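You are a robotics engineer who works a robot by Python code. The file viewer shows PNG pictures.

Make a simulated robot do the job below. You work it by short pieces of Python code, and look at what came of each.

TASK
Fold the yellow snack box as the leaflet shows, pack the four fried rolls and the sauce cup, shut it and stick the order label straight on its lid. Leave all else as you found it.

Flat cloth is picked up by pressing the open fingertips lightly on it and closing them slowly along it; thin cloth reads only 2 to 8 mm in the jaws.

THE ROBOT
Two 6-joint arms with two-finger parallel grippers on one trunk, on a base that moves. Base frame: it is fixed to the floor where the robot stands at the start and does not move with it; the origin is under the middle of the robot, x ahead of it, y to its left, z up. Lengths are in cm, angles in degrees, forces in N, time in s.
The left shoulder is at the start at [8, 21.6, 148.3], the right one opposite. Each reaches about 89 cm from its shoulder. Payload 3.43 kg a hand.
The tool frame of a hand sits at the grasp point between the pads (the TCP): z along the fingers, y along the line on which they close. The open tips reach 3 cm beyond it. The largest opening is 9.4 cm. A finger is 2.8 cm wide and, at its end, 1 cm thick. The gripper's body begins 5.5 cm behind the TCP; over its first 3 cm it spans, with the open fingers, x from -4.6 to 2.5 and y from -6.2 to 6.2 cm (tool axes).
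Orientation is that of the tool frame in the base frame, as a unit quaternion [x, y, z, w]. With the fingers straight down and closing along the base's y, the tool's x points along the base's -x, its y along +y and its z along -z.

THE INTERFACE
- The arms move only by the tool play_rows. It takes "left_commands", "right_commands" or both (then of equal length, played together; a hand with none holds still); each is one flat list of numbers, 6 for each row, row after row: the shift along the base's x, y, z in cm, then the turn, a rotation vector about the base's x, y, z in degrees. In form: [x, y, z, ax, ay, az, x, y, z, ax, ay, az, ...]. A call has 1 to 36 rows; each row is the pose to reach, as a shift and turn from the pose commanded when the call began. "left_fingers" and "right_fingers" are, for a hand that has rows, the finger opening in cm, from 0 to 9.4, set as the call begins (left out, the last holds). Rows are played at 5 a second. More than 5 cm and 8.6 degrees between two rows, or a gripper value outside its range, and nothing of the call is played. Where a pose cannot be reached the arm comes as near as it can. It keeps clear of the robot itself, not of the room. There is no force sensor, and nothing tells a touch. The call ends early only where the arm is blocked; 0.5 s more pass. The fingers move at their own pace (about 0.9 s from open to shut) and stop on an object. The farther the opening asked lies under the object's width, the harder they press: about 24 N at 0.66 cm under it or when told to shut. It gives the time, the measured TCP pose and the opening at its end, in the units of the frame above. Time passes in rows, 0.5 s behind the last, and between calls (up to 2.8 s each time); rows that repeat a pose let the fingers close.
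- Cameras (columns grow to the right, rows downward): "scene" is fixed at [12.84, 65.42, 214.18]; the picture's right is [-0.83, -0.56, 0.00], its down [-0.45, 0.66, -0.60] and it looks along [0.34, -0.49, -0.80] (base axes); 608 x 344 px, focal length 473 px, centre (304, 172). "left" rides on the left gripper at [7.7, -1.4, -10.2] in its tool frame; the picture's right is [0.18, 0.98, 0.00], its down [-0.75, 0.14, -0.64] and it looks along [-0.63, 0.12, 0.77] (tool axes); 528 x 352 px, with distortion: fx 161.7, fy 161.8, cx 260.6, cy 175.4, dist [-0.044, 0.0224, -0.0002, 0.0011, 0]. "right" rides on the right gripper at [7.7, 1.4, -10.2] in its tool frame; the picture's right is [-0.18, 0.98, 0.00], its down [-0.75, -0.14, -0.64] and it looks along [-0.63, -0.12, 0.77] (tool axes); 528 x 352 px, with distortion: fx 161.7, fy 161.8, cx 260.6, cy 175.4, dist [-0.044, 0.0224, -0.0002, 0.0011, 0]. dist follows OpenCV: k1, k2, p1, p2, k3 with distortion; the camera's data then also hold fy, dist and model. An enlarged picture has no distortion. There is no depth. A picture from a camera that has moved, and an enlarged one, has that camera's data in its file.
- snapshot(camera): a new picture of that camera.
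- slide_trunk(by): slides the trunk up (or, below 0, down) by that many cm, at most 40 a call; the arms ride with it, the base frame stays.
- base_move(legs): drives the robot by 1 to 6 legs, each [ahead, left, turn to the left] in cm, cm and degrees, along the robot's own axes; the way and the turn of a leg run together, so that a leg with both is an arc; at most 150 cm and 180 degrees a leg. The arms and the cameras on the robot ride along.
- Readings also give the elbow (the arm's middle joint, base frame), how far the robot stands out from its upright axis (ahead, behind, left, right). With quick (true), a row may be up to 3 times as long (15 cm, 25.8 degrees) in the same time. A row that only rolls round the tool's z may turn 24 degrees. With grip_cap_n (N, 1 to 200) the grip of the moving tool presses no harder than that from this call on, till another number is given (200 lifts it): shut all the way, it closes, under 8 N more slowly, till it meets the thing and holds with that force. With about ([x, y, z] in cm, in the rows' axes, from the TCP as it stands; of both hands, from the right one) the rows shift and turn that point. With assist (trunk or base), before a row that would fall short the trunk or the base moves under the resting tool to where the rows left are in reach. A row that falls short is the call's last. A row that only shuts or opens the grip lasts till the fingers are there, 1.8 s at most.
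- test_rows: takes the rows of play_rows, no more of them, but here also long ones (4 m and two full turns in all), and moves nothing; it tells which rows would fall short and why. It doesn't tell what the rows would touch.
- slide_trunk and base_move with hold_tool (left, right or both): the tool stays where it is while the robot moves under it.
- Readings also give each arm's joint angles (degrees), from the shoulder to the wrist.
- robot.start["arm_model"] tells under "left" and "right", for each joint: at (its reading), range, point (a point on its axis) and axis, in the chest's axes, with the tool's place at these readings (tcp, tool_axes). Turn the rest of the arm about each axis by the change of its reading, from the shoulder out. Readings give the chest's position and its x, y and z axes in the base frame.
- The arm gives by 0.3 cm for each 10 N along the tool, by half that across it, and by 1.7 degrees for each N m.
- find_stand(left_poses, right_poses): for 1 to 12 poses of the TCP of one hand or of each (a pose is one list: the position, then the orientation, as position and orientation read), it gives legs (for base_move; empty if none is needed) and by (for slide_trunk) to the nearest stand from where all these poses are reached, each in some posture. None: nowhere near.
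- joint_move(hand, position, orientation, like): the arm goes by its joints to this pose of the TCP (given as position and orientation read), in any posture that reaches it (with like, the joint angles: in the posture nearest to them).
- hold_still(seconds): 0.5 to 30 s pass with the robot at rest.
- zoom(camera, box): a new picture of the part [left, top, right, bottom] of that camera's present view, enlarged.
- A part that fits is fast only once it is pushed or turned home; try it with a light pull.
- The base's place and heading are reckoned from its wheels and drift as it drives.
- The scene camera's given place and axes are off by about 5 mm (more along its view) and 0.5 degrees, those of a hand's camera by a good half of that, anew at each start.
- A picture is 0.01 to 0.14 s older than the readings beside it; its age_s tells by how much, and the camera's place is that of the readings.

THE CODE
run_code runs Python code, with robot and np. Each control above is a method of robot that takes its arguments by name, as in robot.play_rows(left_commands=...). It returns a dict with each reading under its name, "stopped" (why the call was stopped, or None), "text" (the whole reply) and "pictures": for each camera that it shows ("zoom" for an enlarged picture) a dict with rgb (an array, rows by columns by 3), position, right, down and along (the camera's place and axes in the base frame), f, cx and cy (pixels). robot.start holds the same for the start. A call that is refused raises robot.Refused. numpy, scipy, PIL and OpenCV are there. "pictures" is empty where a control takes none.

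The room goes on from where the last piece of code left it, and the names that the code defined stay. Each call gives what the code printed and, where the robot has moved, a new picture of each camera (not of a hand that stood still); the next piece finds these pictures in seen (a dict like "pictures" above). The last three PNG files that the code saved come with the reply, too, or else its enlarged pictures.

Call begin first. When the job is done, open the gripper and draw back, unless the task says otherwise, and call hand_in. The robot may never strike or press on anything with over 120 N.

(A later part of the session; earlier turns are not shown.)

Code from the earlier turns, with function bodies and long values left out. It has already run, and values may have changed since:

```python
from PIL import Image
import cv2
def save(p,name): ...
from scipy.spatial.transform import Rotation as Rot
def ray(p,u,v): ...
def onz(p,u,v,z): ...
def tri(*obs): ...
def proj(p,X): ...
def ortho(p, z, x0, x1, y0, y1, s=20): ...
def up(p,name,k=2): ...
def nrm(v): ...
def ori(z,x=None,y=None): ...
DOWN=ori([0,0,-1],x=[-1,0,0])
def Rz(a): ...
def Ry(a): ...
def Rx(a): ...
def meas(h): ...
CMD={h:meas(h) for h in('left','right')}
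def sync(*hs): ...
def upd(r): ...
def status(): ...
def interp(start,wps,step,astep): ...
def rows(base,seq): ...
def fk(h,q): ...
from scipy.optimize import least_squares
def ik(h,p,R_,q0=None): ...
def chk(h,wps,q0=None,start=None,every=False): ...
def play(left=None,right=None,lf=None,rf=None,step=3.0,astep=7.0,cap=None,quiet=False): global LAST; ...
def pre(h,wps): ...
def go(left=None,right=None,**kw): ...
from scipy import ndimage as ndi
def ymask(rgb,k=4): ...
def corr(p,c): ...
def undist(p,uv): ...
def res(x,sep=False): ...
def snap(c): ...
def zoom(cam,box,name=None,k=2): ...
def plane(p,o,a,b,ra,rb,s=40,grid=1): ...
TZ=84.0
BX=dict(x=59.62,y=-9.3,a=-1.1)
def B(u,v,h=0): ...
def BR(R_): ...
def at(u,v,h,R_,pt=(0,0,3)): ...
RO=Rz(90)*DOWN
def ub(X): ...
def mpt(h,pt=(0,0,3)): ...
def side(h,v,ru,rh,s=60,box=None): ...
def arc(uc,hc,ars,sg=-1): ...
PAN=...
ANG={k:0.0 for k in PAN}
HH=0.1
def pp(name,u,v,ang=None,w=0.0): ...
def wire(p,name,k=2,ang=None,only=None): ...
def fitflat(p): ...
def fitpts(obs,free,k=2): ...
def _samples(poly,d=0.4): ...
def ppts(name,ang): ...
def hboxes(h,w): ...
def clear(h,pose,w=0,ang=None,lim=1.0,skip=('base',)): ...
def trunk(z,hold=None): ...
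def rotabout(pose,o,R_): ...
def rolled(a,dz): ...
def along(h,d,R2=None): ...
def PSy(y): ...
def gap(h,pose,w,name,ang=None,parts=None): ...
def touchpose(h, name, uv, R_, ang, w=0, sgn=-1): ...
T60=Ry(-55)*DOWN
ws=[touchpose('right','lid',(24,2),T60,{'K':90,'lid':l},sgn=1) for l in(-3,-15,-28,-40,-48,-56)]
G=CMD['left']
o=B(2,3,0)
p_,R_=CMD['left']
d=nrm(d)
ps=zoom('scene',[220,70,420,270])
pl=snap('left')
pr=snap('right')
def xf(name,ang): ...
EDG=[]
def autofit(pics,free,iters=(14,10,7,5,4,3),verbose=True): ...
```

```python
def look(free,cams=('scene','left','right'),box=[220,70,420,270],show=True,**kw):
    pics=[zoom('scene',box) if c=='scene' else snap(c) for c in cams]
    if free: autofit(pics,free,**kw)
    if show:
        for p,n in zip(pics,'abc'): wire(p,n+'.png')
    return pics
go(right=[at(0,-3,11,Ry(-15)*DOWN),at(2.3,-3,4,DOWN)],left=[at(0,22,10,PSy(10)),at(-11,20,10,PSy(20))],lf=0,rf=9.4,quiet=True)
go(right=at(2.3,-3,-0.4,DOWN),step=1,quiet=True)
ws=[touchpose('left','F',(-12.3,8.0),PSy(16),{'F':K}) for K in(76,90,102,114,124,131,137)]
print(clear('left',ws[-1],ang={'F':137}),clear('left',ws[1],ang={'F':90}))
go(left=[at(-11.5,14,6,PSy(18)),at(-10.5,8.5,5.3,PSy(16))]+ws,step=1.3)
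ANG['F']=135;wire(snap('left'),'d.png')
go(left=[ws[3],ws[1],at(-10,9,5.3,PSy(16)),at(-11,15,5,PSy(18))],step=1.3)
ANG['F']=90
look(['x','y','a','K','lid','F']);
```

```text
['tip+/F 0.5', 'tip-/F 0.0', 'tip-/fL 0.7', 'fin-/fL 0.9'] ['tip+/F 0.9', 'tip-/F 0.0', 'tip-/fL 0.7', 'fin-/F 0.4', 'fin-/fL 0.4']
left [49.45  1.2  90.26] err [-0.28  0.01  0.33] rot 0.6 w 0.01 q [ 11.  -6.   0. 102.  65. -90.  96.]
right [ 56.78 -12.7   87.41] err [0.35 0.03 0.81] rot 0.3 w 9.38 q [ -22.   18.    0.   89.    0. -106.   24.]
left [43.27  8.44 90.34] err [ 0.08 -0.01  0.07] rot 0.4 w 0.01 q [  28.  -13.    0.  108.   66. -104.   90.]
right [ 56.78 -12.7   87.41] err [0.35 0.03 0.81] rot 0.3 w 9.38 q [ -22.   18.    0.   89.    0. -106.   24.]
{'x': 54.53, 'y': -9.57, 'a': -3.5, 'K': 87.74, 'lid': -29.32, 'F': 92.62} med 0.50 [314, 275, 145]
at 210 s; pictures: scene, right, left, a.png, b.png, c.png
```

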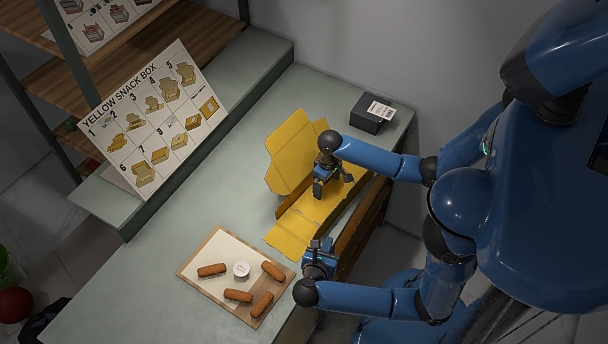

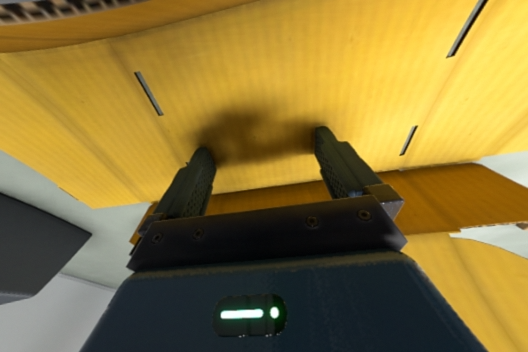

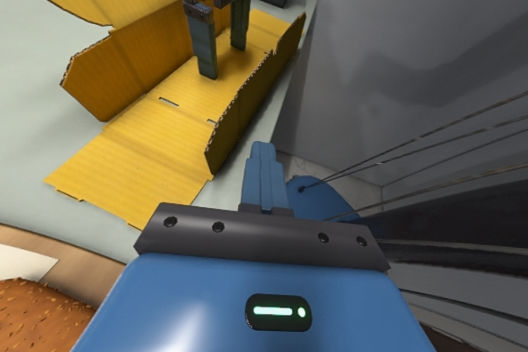

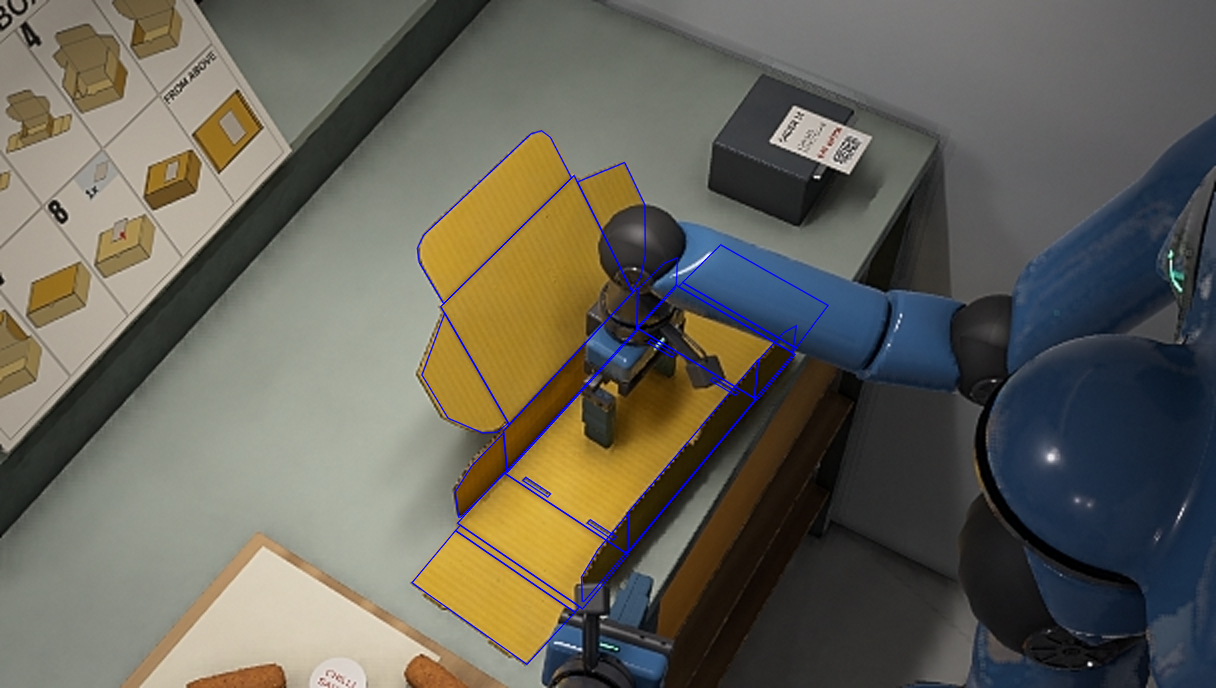

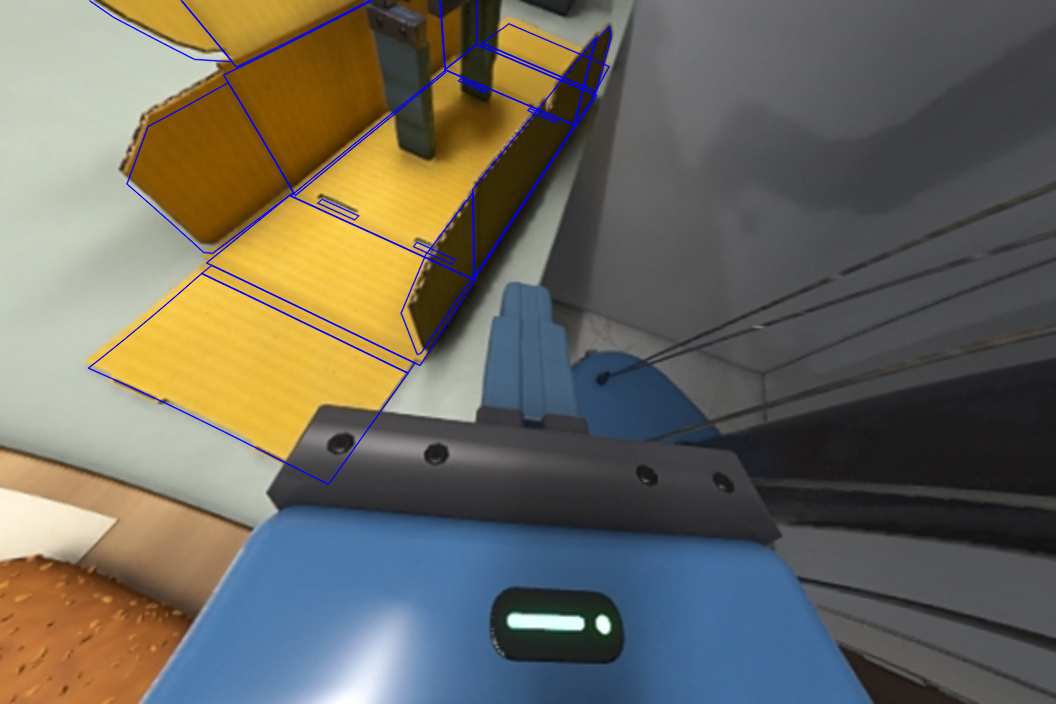

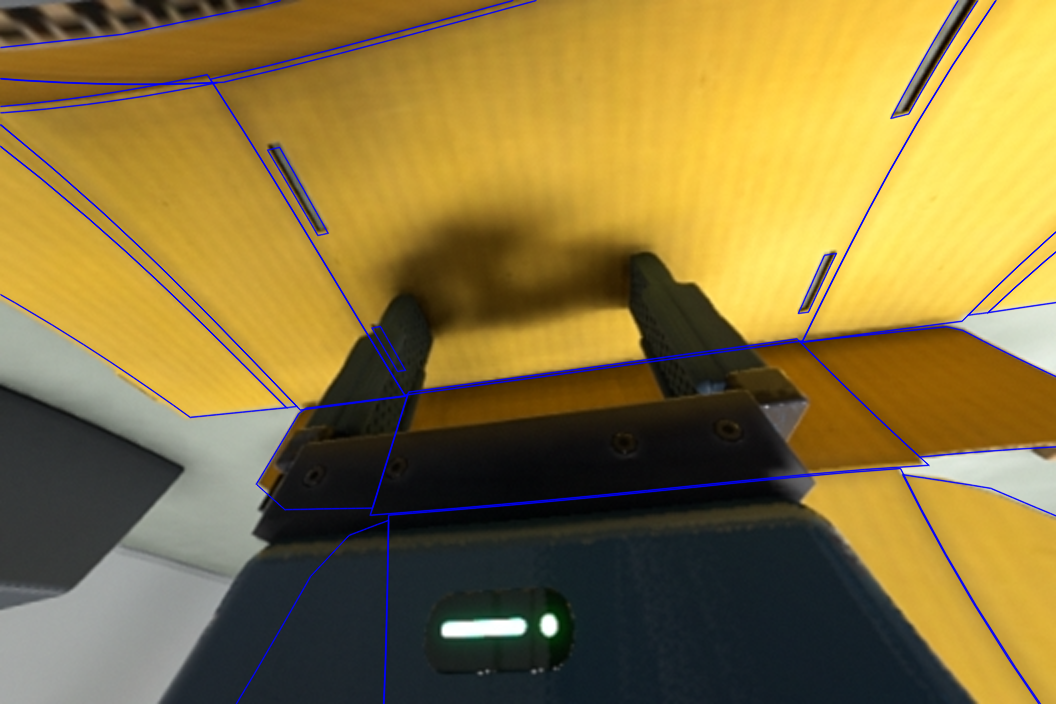

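```python
ANG['F']=91
seq=[(-5,30),(15,30),(35,28),(55,22),(75,14),(95,5),(112,-3),(128,-10)]
ws=[touchpose('left','fL',(-10.4,15.6),PSy(y),{'fL':a}) for a,y in seq]
for x_,(a,y) in zip(ws,seq): print(a,ub(x_[0]+x_[1].apply([0,0,3])),clear('left',x_,ang={'fL':a},lim=0.7))
print(pre('left',ws))
go(left=ws,step=1.2)
ANG['fL']=128;wire(snap('left'),'d.png')
go(left=[ws[5],ws[4],at(-2,17,4,PSy(5))],step=1.5)
ANG['fL']=85
look(['x','y','a','F','fL']);
```

```text
-5 [-8.58 15.48  3.43] ['tip-/fL 0.0']
15 [-6.74 15.7   3.39] ['tip+/fL 0.6', 'tip-/fL 0.0']
35 [-4.95 15.26  3.36] ['tip+/fL 0.4', 'tip-/fL 0.0']
55 [-3.33 14.09  3.33] ['tip+/fL 0.2', 'tip-/fL 0.0']
75 [-2.3  12.49  3.32] ['tip+/fL 0.0', 'tip-/fL 0.0']
95 [-1.89 10.88  3.31] ['tip+/fL 0.0', 'tip-/fL 0.1']
112 [-1.95  9.49  3.31] ['tip+/fL 0.0', 'tip-/fL 0.3']
128 [-2.43  8.13  3.32] ['tip+/fL 0.0', 'tip-/fL 0.4']
[]
left [53.34  1.39 88.76] err [0.1  0.06 0.17] rot 0.5 w 0.01 q [   8.   14.    0.   75.   64. -109.   80.]
right [ 56.56 -12.81  87.27] err [ 0.13 -0.08  0.67] rot 0.2 w 9.35 q [ -22.   17.    0.   89.   -0. -106.   24.]
left [53.45 10.09 89.35] err [-0.05 -0.15  0.08] rot 0.4 w 0.01 q [  22.   10.    0.   81.   64. -109.   83.]
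right [ 56.56 -12.8   87.27] err [ 0.13 -0.07  0.67] rot 0.2 w 9.35 q [ -22.   17.    0.   89.   -0. -106.   24.]
{'x': 55.52, 'y': -12.5, 'a': -11.05, 'F': 85.4, 'fL': 68.17} med 0.51 [361, 251, 209]
at 216 s; pictures: scene, left, a.png, b.png, c.png
```

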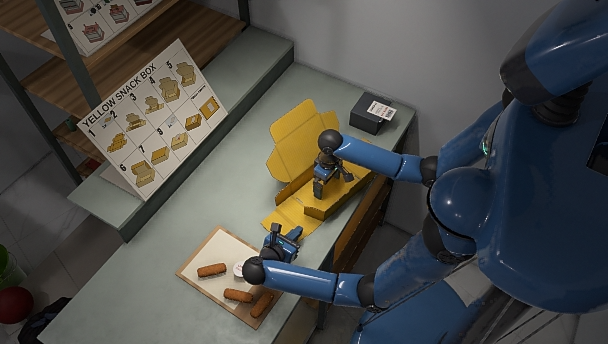

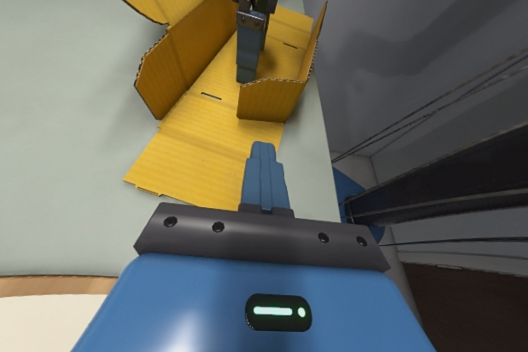

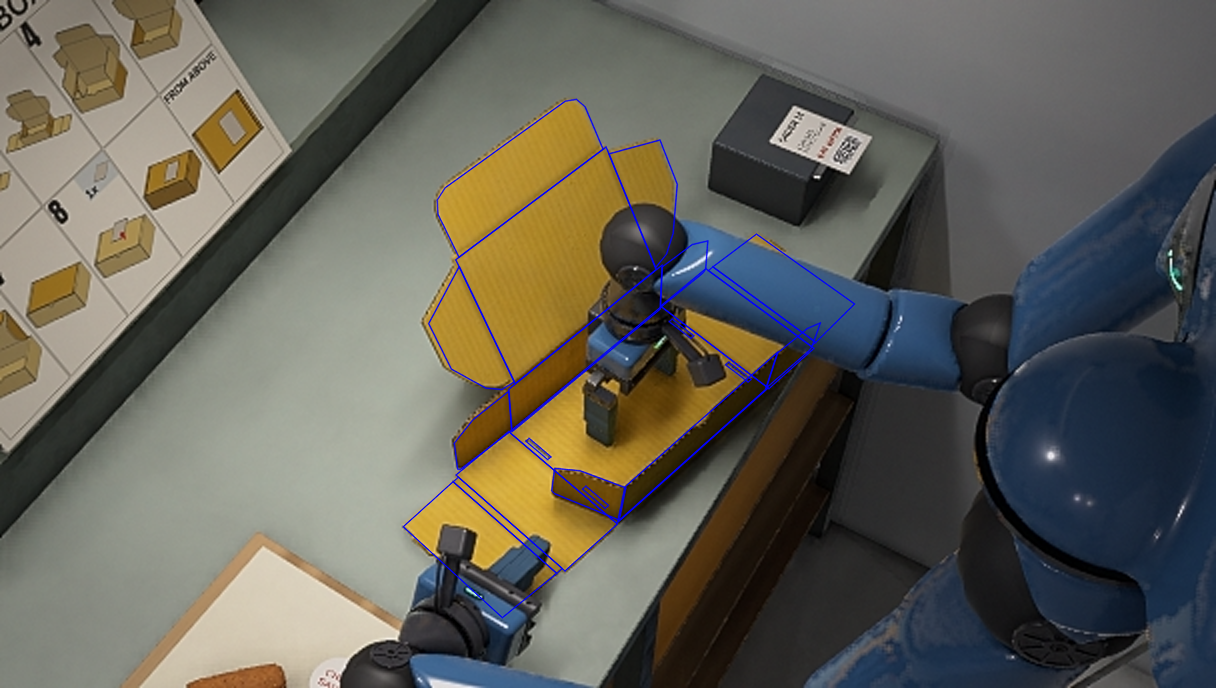

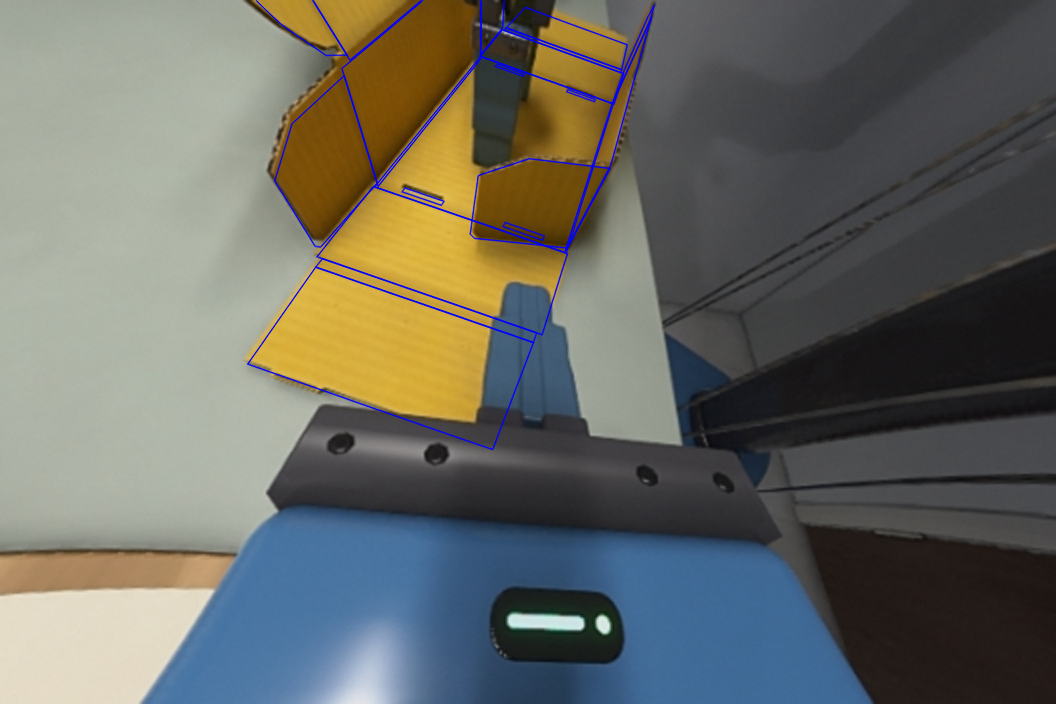

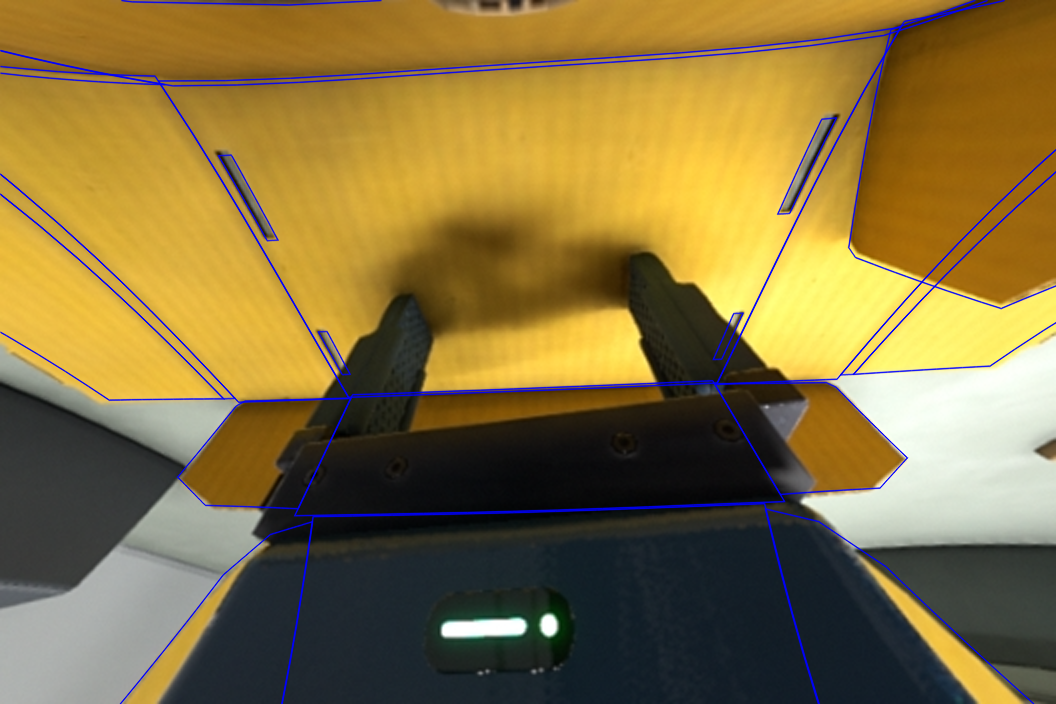

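View /workdir/runs/start0/d.png

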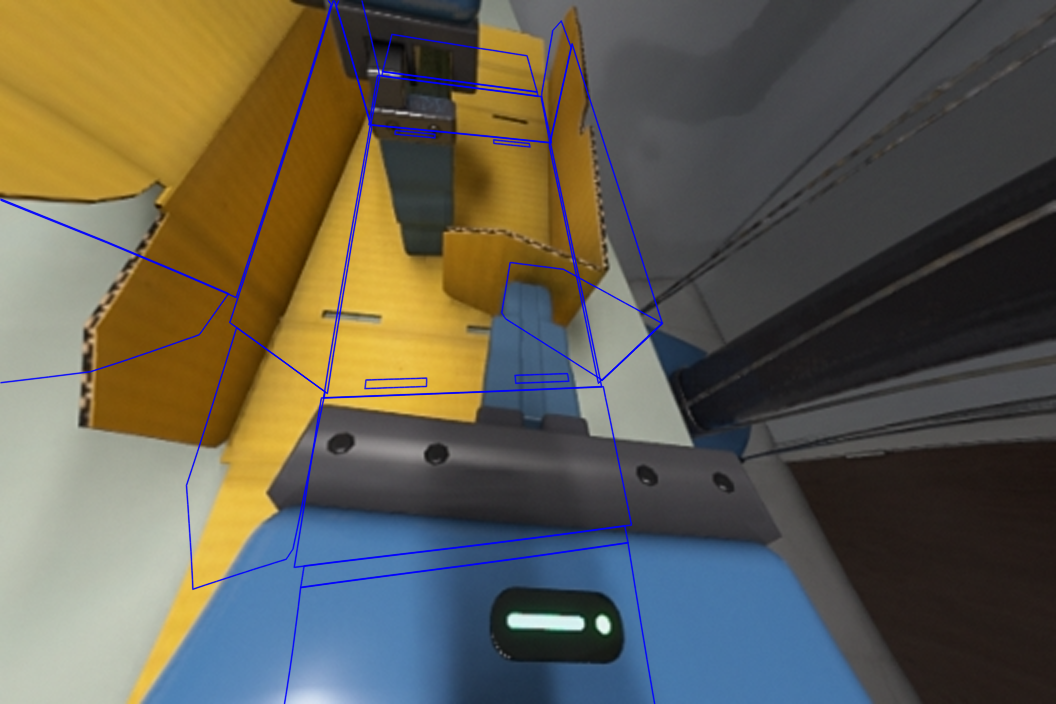

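```python
ims=[]
def small(p,k=1):
    wire(p,'t.png',k=k);return np.array(Image.open('t.png'))
go(left=at(-1.5,15.5,3.4,PSy(15)),quiet=True)
for a,y in[(70,14),(85,10),(97,5),(108,0),(118,-5),(128,-8)]:
    go(left=touchpose('left','fL',(-10.4,15.6),PSy(y),{'fL':a}),step=0.8,quiet=True)
    ANG['fL']=a;print(a,meas('left')[0]-CMD['left'][0],meas('right')[0]-CMD['right'][0],end=' ')
    pics=look(['x','y','a','F','fL'],show=False,box=[250,130,390,260]);ims.append(np.hstack([small(pics[1]),small(pics[2])]))
Image.fromarray(np.vstack(ims[:3])).save('a.png');Image.fromarray(np.vstack(ims[3:])).save('b.png');wire(pics[0],'c.png')
```

```text
70 [ 0.02 -0.1   0.1 ] [ 0.11 -0.03  0.67] {'x': 55.5, 'y': -12.49, 'a': -11.03, 'F': 85.97, 'fL': 70.21} med 0.52 [272, 283, 209]
85 [-0.01 -0.2   0.11] [ 0.11 -0.03  0.67] {'x': 55.51, 'y': -12.45, 'a': -11.07, 'F': 85.48, 'fL': 85.6} med 0.51 [268, 282, 206]
97 [ 0.04 -0.01  0.09] [ 0.11 -0.03  0.67] {'x': 55.49, 'y': -12.5, 'a': -10.97, 'F': 85.88, 'fL': 96.28} med 0.50 [251, 263, 207]
108 [-0.01 -0.03  0.03] [ 0.24 -0.16  0.66] {'x': 55.5, 'y': -12.49, 'a': -11.01, 'F': 86.27, 'fL': 107.81} med 0.52 [222, 260, 205]
118 [-0.04 -0.09 -0.01] [ 0.24 -0.16  0.66] {'x': 55.49, 'y': -12.46, 'a': -11.01, 'F': 86.38, 'fL': 121.6} med 0.49 [216, 246, 207]
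128 [-0.03 -0.05  0.17] [ 0.24 -0.16  0.66] {'x': 55.51, 'y': -12.43, 'a': -11.05, 'F': 85.82, 'fL': 131.37} med 0.50 [220, 221, 204]
at 222 s; pictures: scene, left, a.png, b.png, c.png
```

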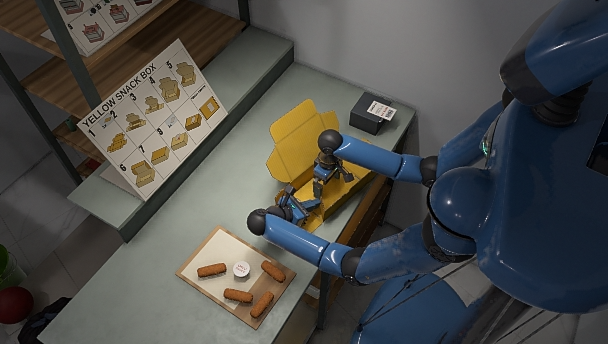

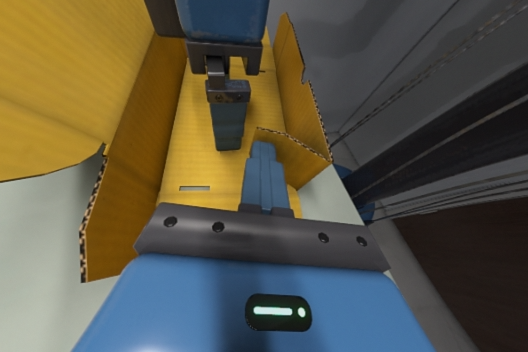

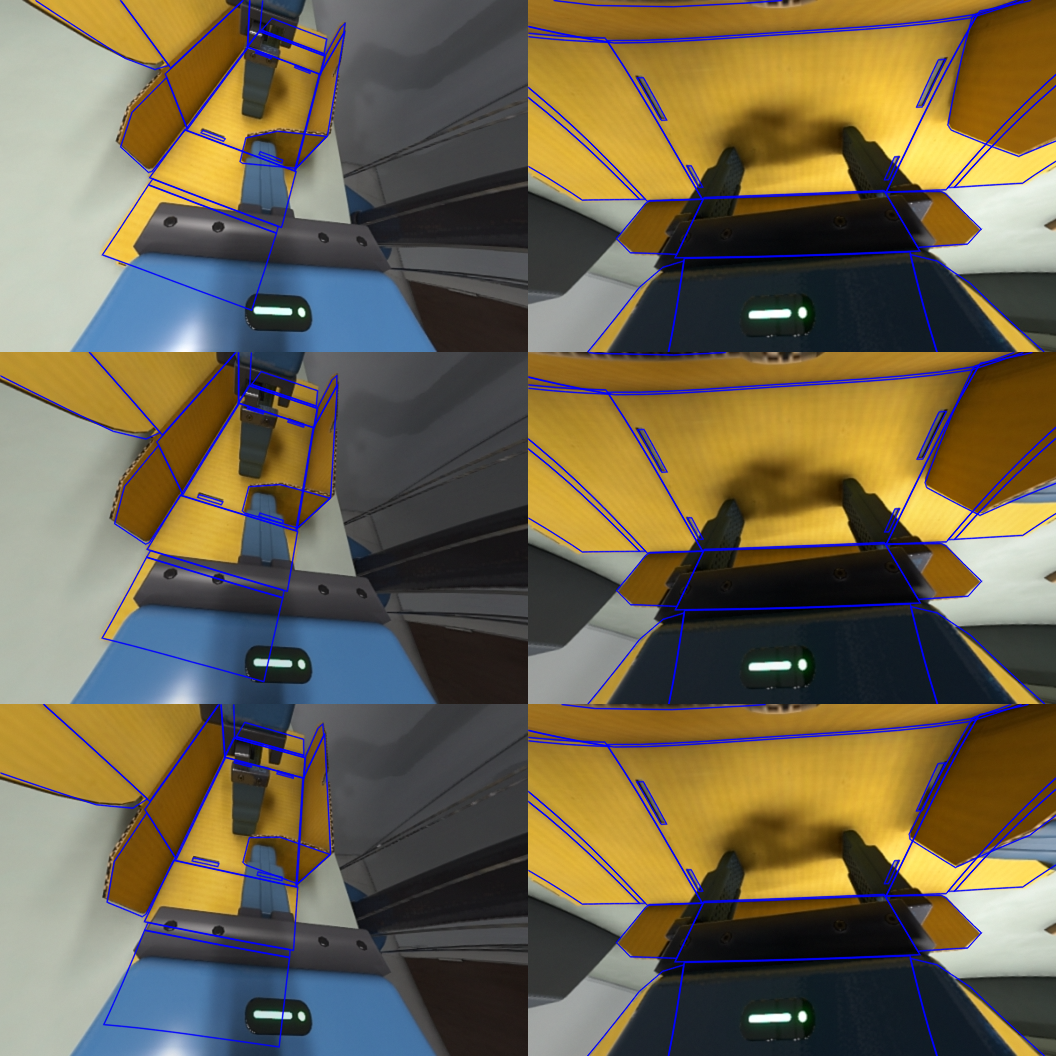

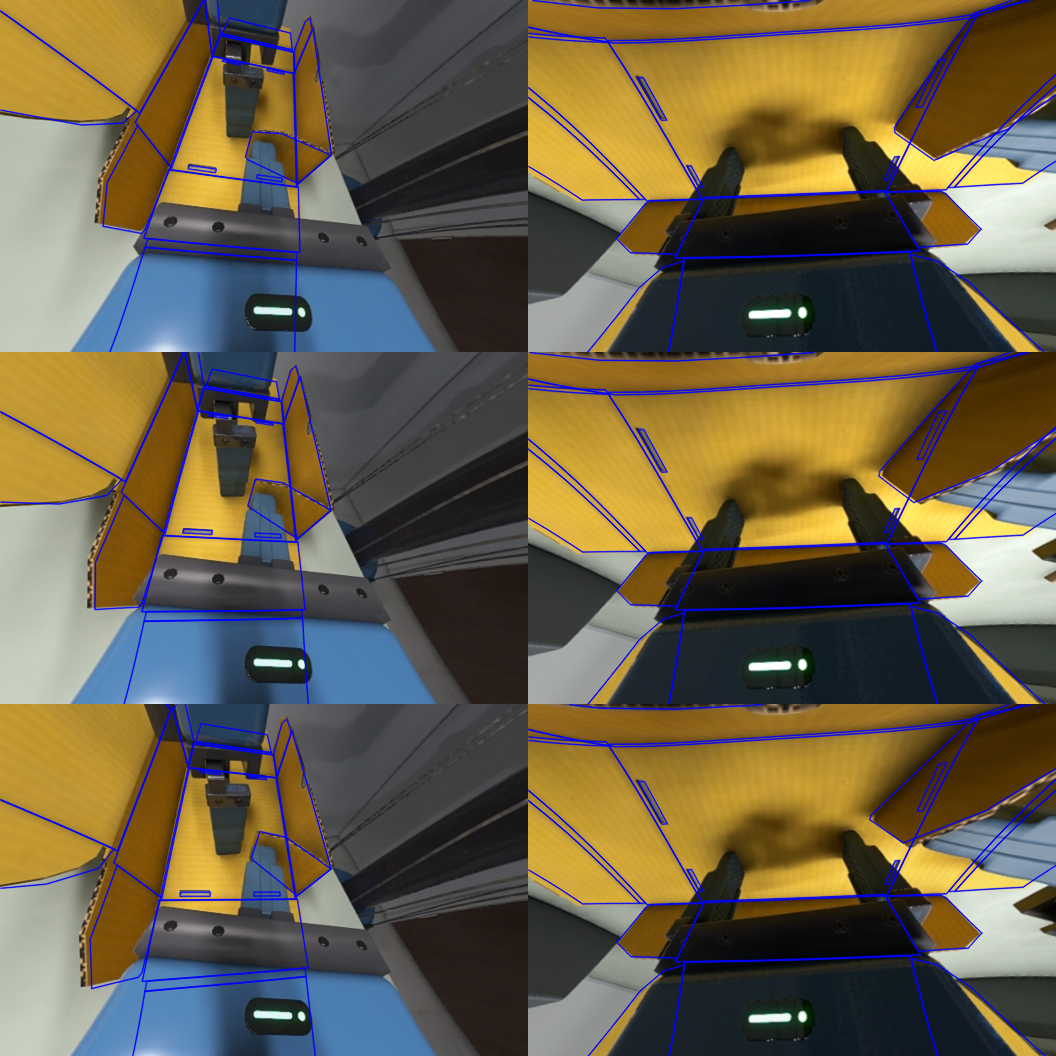

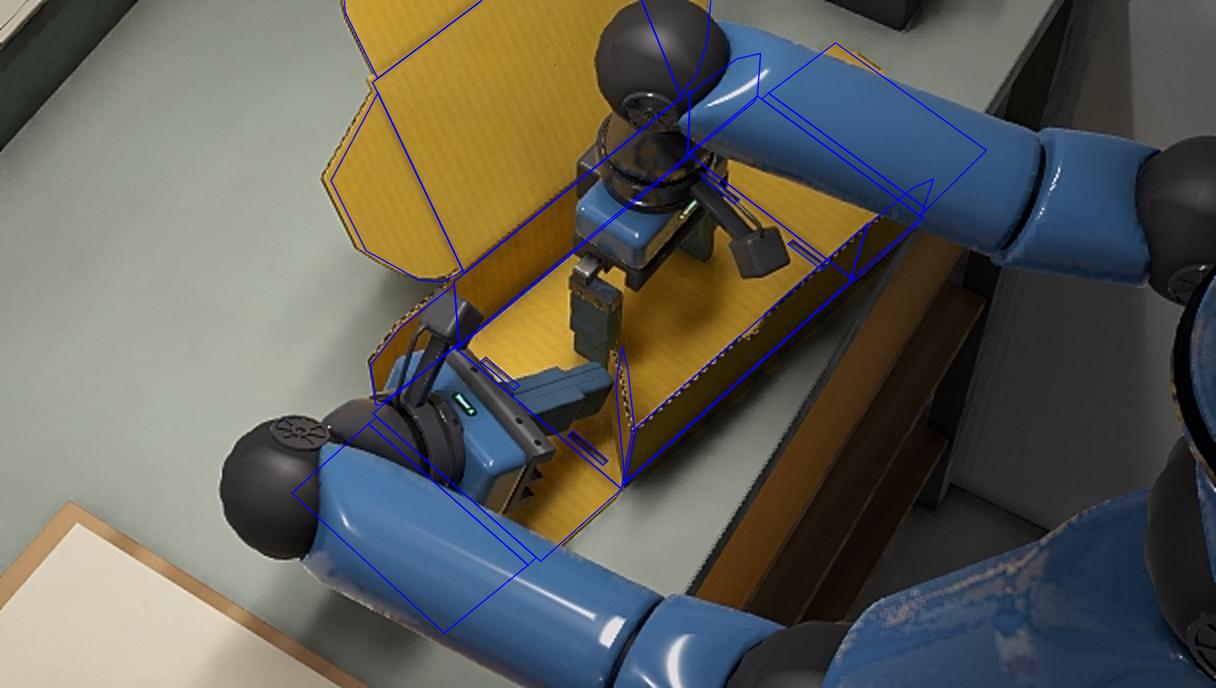

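```python
go(left=[touchpose('left','fL',(-10.4,15.6),PSy(y),{'fL':a}) for a,y in[(105,0),(80,8)]]+[at(-1,20,4,PSy(5))],step=1.5,quiet=True)
ANG['fL']=87;ANG['eL']=8
look(['x','y','a','F','fL','K','lid','eL','kL']);
seq=[(-8,-8),(15,-10),(35,-10),(55,-6),(70,0),(85,4),(97,8),(108,12),(118,16),(128,20)]
for a,y in seq:
    x_=touchpose('left','kL',(10.0,15.6),PSy(y),{'kL':a})
    print(a,ub(x_[0]+x_[1].apply([0,0,3])),clear('left',x_,ang={'kL':a},lim=0.7),ik('left',*x_))
```

```text
{'x': 55.48, 'y': -12.51, 'a': -10.99, 'F': 84.04, 'fL': 83.13, 'K': 86.84, 'lid': -29.6, 'eL': 8.74, 'kL': -1.93} med 0.49 [366, 323, 212]
-8 [ 9.12 15.39  2.89] ['tip+/kL 0.0', 'fin+/kL 0.5'] (array([  7.51,  51.44,   0.  ,  12.47,  55.06, -94.69,  54.82]), 2.677440522037906)
15 [ 7.08 15.73  3.01] ['tip+/kL 0.0'] (array([  8.13,  51.03,   0.  ,  12.47,  53.72, -97.85,  53.1 ]), 1.953428387364555)
35 [ 5.22 15.29  3.11] ['tip+/kL 0.0', 'tip-/kL 0.5'] (array([  8.26,  50.2 ,   0.  ,  12.47,  53.74, -99.81,  52.38]), 0.8025790548105861)
55 [ 3.63 14.2   3.2 ] ['tip+/kL 0.0', 'tip-/kL 0.3'] (array([   8.37,   37.37,    0.  ,   36.75,   58.03, -104.87,   64.24]), 3.754327133327146e-14)
70 [ 2.75 13.    3.24] ['tip+/kL 0.0', 'tip-/kL 0.2'] (array([   8.37,   28.18,    0.  ,   52.96,   61.58, -103.32,   73.52]), 5.124818824568605e-13)
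85 [ 2.25 11.67  3.27] ['tip+/kL 0.0', 'tip-/kL 0.1'] (array([   7.61,   23.11,    0.  ,   61.2 ,   63.23, -100.59,   78.63]), 4.3179540867057184e-14)
97 [ 2.12 10.54  3.28] ['tip+/kL 0.0', 'tip-/kL 0.0'] (array([  6.74,  19.32,   0.  ,  67.  ,  64.24, -97.13,  82.63]), 2.6470609709467576e-10)
108 [2.19 9.64 3.28] ['tip+/kL 0.1', 'tip-/kL 0.0'] (array([  5.88,  16.2 ,   0.  ,  71.56,  64.8 , -93.36,  86.03]), 4.603022684943542e-14)
118 [2.37 8.84 3.27] ['tip+/kL 0.2', 'fin+/fL 0.7', 'tip-/kL 0.0'] (array([  4.9 ,  13.49,   0.  ,  75.36,  65.02, -89.32,  89.13]), 9.08805538608279e-14)
128 [2.69 8.07 3.25] ['tip+/kL 0.3', 'fin+/fL 0.5', 'tip-/kL 0.0'] (array([  3.7 ,  11.11,   0.  ,  78.56,  64.93, -84.96,  92.07]), 8.487740340819656e-14)
at 224 s; pictures: scene, left, a.png, b.png, c.png
```

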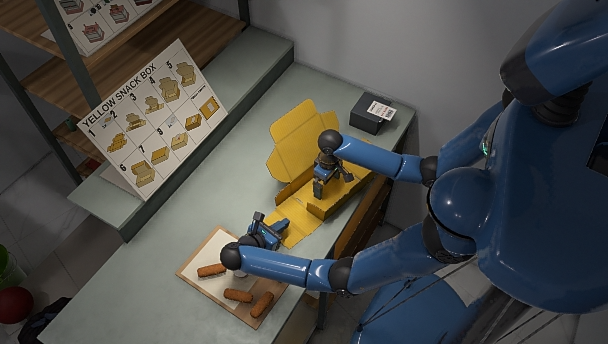

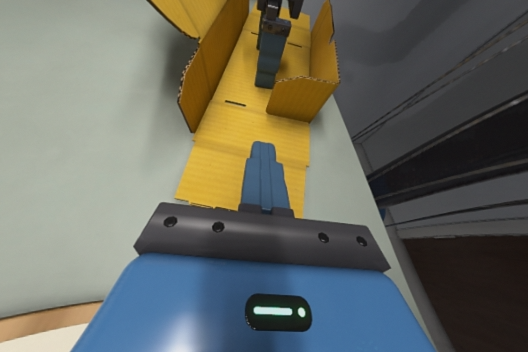

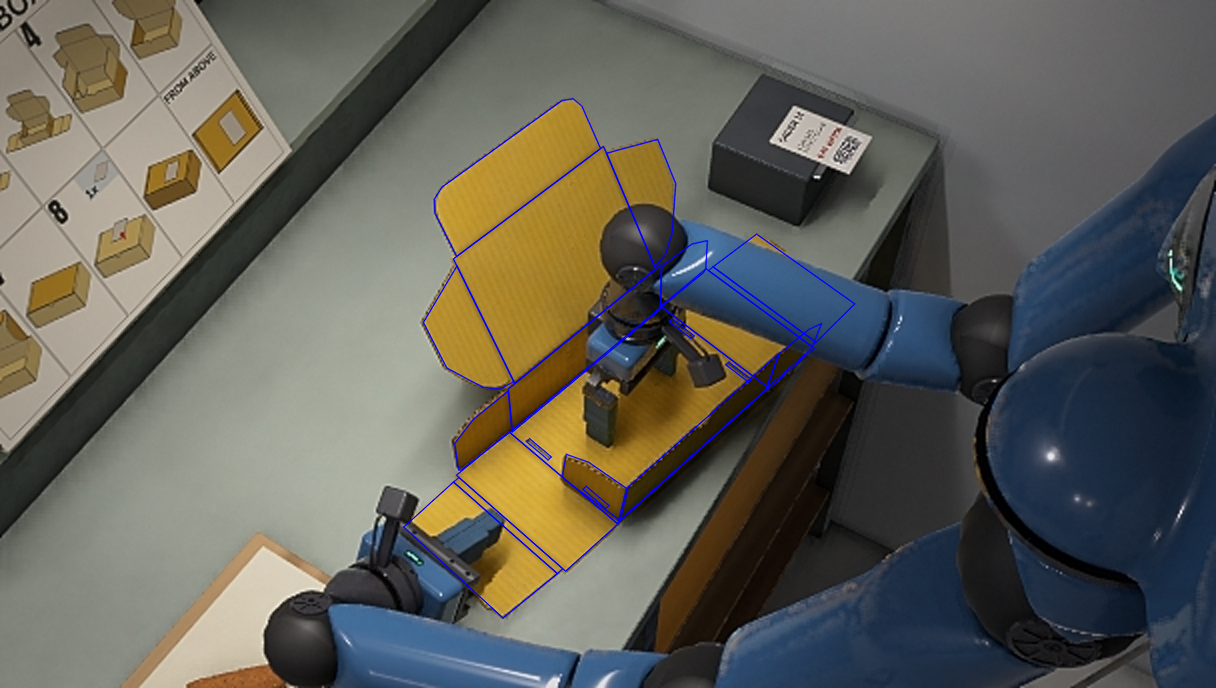

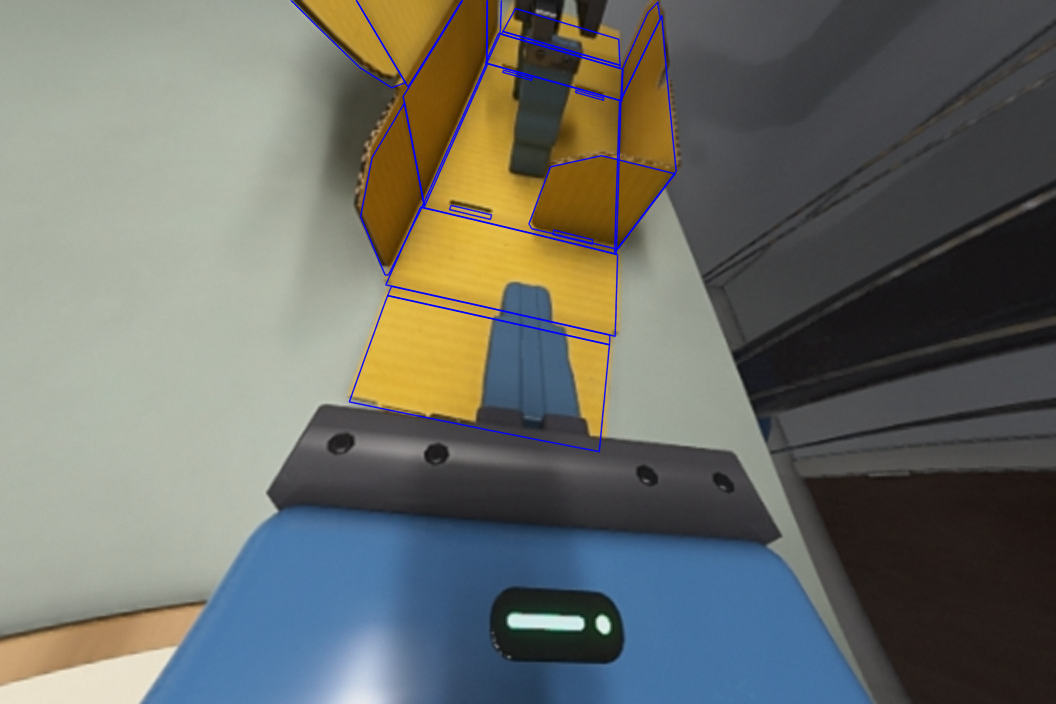

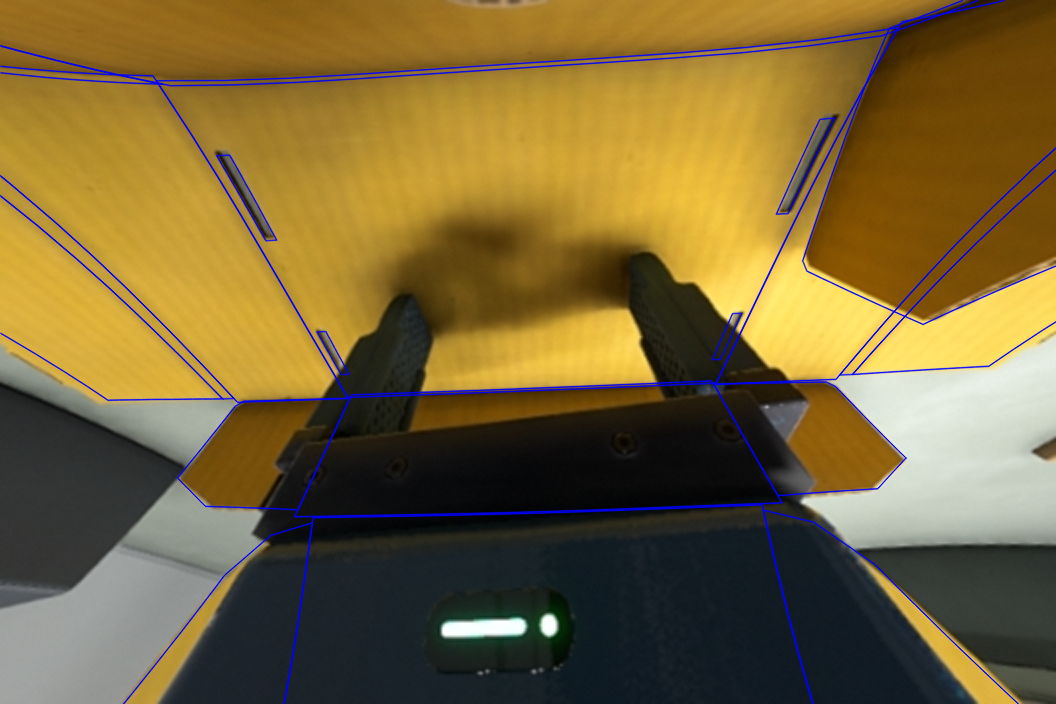

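```python
go(left=at(0,24,7,PSy(8)),quiet=True)
p_,R_=CMD['right']
trunk(141,'both')
go(right=[(p_+[0,0,5],R_),at(0,-3,9,Rz(20)*Ry(-8)*DOWN),at(-5,-3,9.3,Ry(-12)*RO),at(-7.6,-3,9,Ry(-8)*RO)],quiet=True)
go(rf=3,quiet=True)
FG=Ry(-5)*RO
go(right=at(-7.5,-3,4.3,FG),step=1.5,quiet=True);go(rf=0)
BX.update(x=55.5,y=-8.6,a=1)
go(right=at(-7.5,-3,4.3,FG),step=0.7,astep=2)
look(['x','y','a','F','fL','K','lid']);
```

```text
chest [5.9, -8.15, 140.65]
left [60.36 13.73 92.49] err [ 0.16 -0.04  0.22] rot 0.3 w 0.01 q [  22.   28.    0.   51.   60. -108.   69.]
right [ 47.48 -14.08  91.21] err [ 0.19 -0.11 -0.08] rot 0.4 w 0.6 q [ -27.    1.    0.  109.   -4. -105.  -53.]
left [60.36 13.74 92.48] err [ 0.16 -0.03  0.21] rot 0.3 w 0.01 q [  22.   28.    0.   51.   60. -108.   69.]
right [ 47.86 -11.81  91.29] err [ 0.07 -0.08  0.  ] rot 0.3 w 0.6 q [ -30.    3.    0.  106.   -3. -105.  -62.]
{'x': 55.44, 'y': -8.74, 'a': 0.58, 'F': 84.28, 'fL': 82.28, 'K': 85.93, 'lid': -28.56} med 0.47 [369, 334, 77]
at 235 s; pictures: scene, right, left, a.png, b.png, c.png
```

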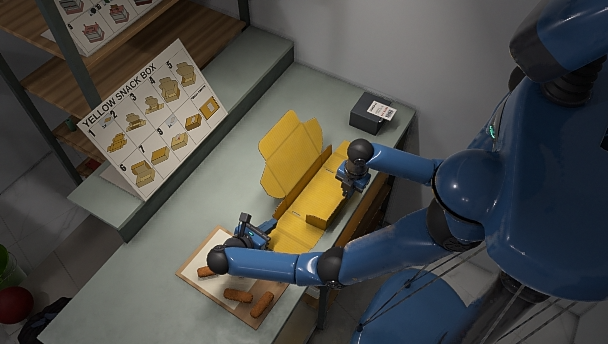

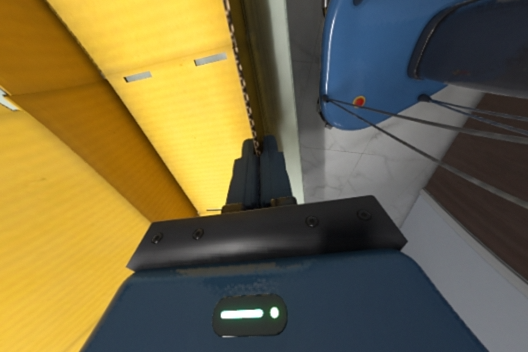

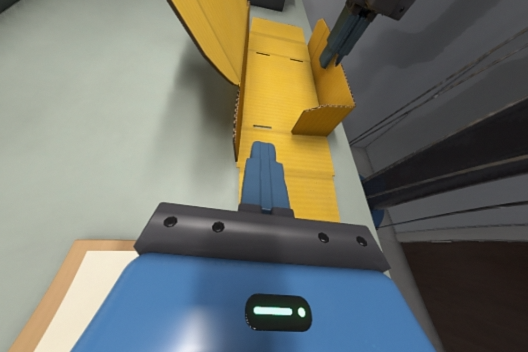

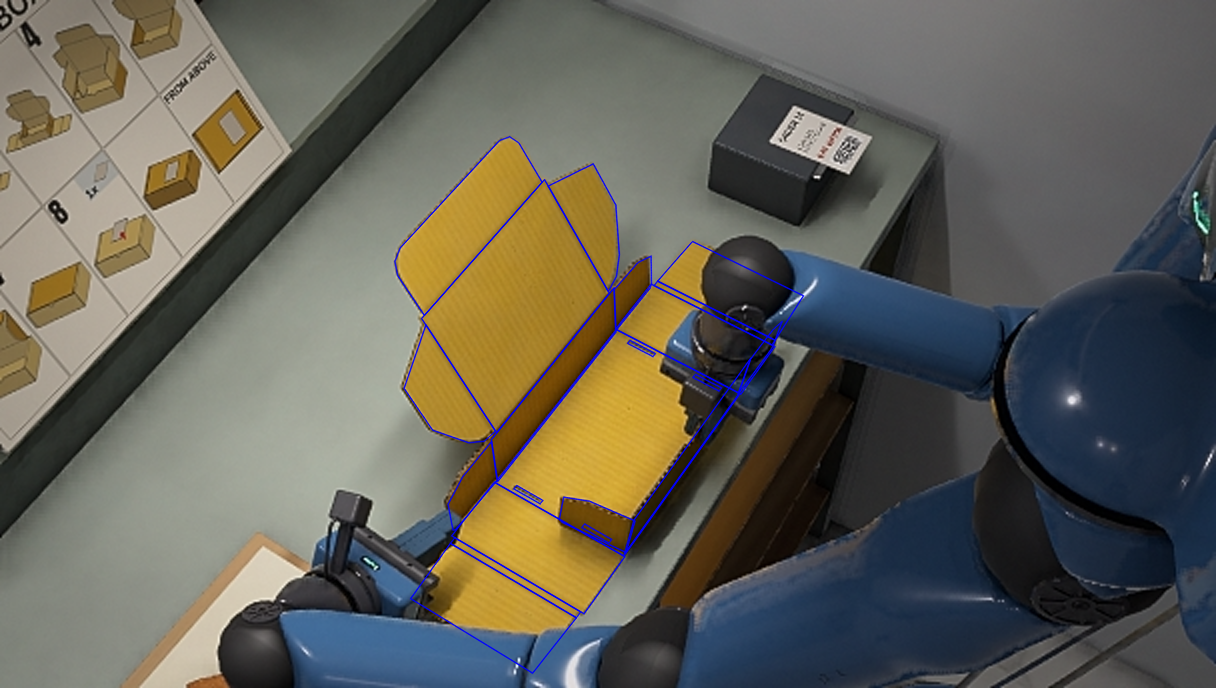

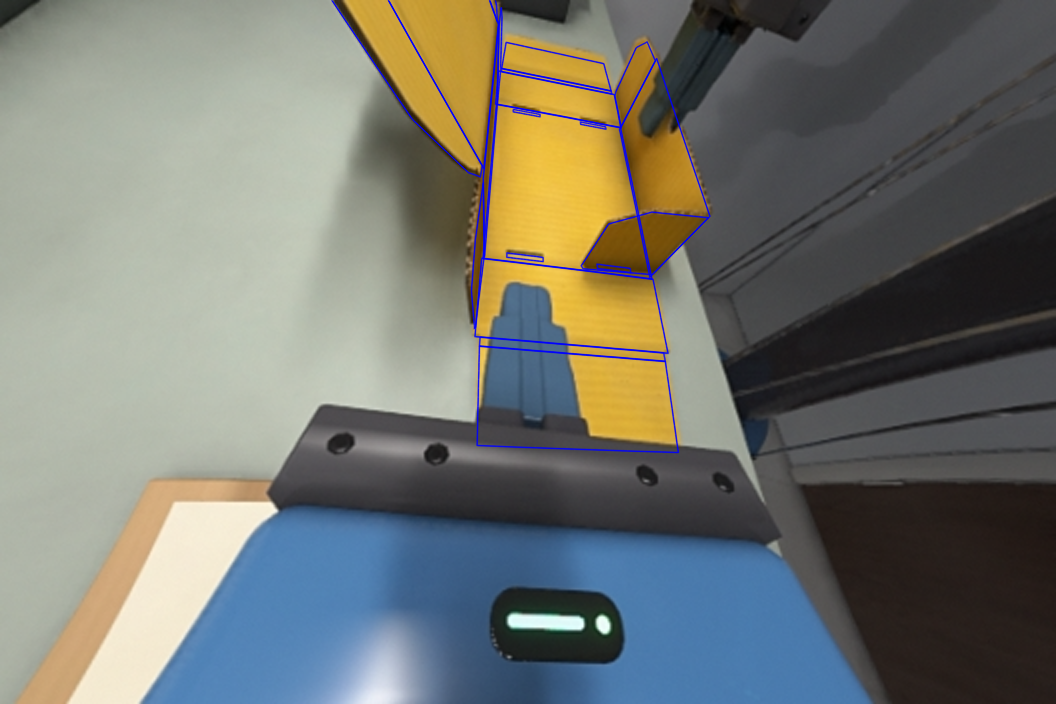

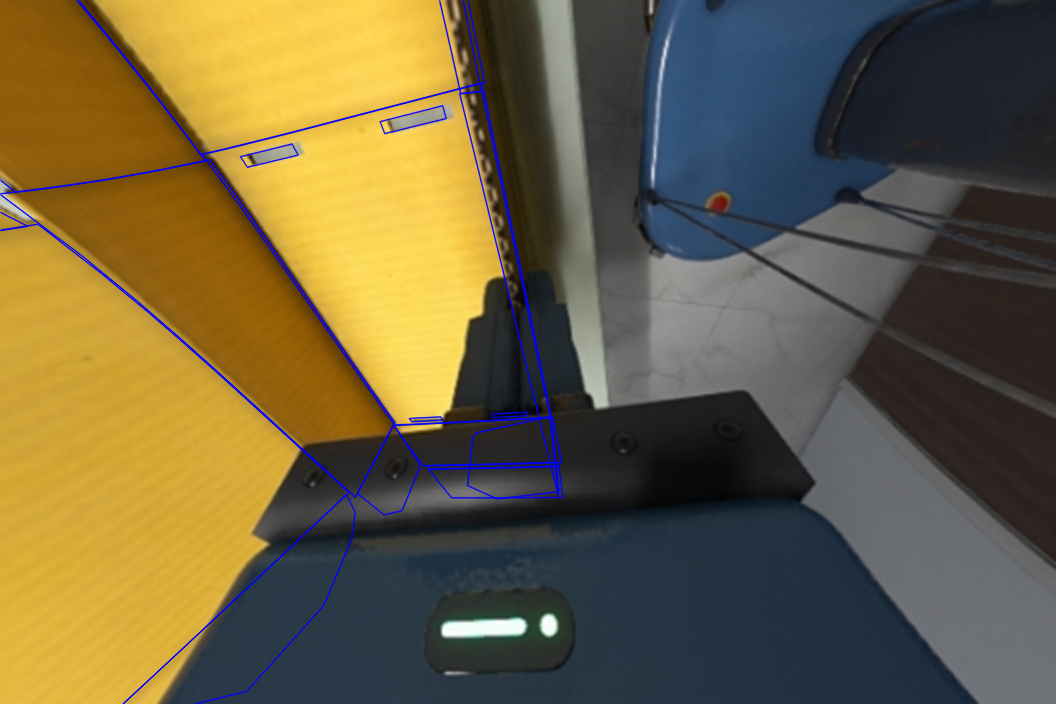

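```python
go(rf=3,quiet=True)
go(right=[at(-7.9,-3,9,Ry(-8)*RO),at(-3,-3,9,Ry(-10)*Rz(45)*DOWN),at(0.5,-3,7,Ry(-5)*DOWN)],quiet=True)
go(right=at(1,-3,2,DOWN),rf=9.4,quiet=True)
go(right=at(1,-3,-0.3,DOWN),step=1,quiet=True)
trunk(134.5,'both')
def steps(h,name,uv,seq,ofun,free,rise=None,cams=('scene','left','right')):
    ims=[]
    for a,y in seq:
        x_=touchpose(h,name,uv,ofun(y),{name:a})
        if rise: x_=(x_[0]+[0,0,np.interp(a,*rise)],x_[1])
        b0=dict(BX);go(**{h:x_},step=0.8,quiet=True)
        ANG[name]=a;print(a,np.round(meas(h)[0]-CMD[h][0],2),end=' ')
        pics=look(free,cams=cams,show=False,box=[250,110,400,260]);ims.append(np.hstack([small(pics[-2]),small(pics[-1])]))
        if np.hypot(BX['x']-b0['x'],BX['y']-b0['y'])>0.45 or abs(BX['a']-b0['a'])>1.5: print('blank moved');break
    Image.fromarray(np.vstack(ims[-3:])).save('a.png');wire(pics[0],'c.png')
    if len(ims)>3: Image.fromarray(np.vstack(ims[:-3][-3:])).save('b.png')
go(left=[at(9,23,5,PSy(0)),at(10.3,16.5,3.2,PSy(-4))],quiet=True)
look(['x','y','a','F','fL','K','lid','kL'],show=False)
steps('left','kL',(9.7,15.6),[(10,-6),(25,-8),(40,-8),(55,-6),(70,0),(85,4),(97,8),(108,12),(118,15),(130,17)],PSy,['x','y','a','K','kL','lid'],rise=([10,70],[-0.3,0.7]))
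```

```text
chest [5.98, -8.14, 134.8]
{'x': 55.42, 'y': -8.71, 'a': 0.41, 'F': 86.71, 'fL': 81.88, 'K': 86.36, 'lid': -29.28, 'kL': -1.13} med 0.49 [342, 253, 187]
10 [-0.06  0.01  0.36] {'x': 55.4, 'y': -8.73, 'a': 0.56, 'K': 86.67, 'kL': 10.33, 'lid': -28.49} med 0.49 [338, 212, 174]
25 [-0.1  -0.03  0.16] {'x': 55.4, 'y': -8.72, 'a': 0.55, 'K': 90.91, 'kL': 23.86, 'lid': -28.33} med 0.47 [323, 224, 166]
40 [ 0.19 -0.15  0.22] {'x': 55.41, 'y': -8.75, 'a': 0.46, 'K': 93.06, 'kL': 40.2, 'lid': -28.29} med 0.51 [342, 236, 150]
55 [ 0.   -0.04  0.12] {'x': 55.42, 'y': -8.73, 'a': 0.45, 'K': 92.53, 'kL': 54.32, 'lid': -27.19} med 0.50 [341, 291, 149]
70 [0.19 0.04 0.18] {'x': 55.48, 'y': -8.7, 'a': 0.5, 'K': 90.02, 'kL': 70.7, 'lid': -26.12} med 0.51 [341, 315, 165]
85 [-0.06  0.07  0.05] {'x': 55.46, 'y': -8.74, 'a': 0.54, 'K': 89.27, 'kL': 85.24, 'lid': -26.71} med 0.52 [342, 300, 175]
97 [0.11 0.07 0.17] {'x': 55.46, 'y': -8.83, 'a': 0.6, 'K': 87.8, 'kL': 97.87, 'lid': -26.13} med 0.49 [329, 303, 180]
108 [0.01 0.14 0.32] {'x': 55.47, 'y': -8.83, 'a': 0.58, 'K': 86.38, 'kL': 108.34, 'lid': -25.82} med 0.50 [332, 295, 179]
118 [-0.    0.02  0.28] {'x': 55.47, 'y': -8.71, 'a': 0.48, 'K': 84.57, 'kL': 119.4, 'lid': -25.11} med 0.49 [318, 283, 175]
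130 [ 0.09 -0.08  0.25] {'x': 55.47, 'y': -8.69, 'a': 0.53, 'K': 81.68, 'kL': 130.97, 'lid': -24.03} med 0.49 [308, 268, 168]
at 254 s; pictures: scene, right, left, a.png, c.png, b.png
```

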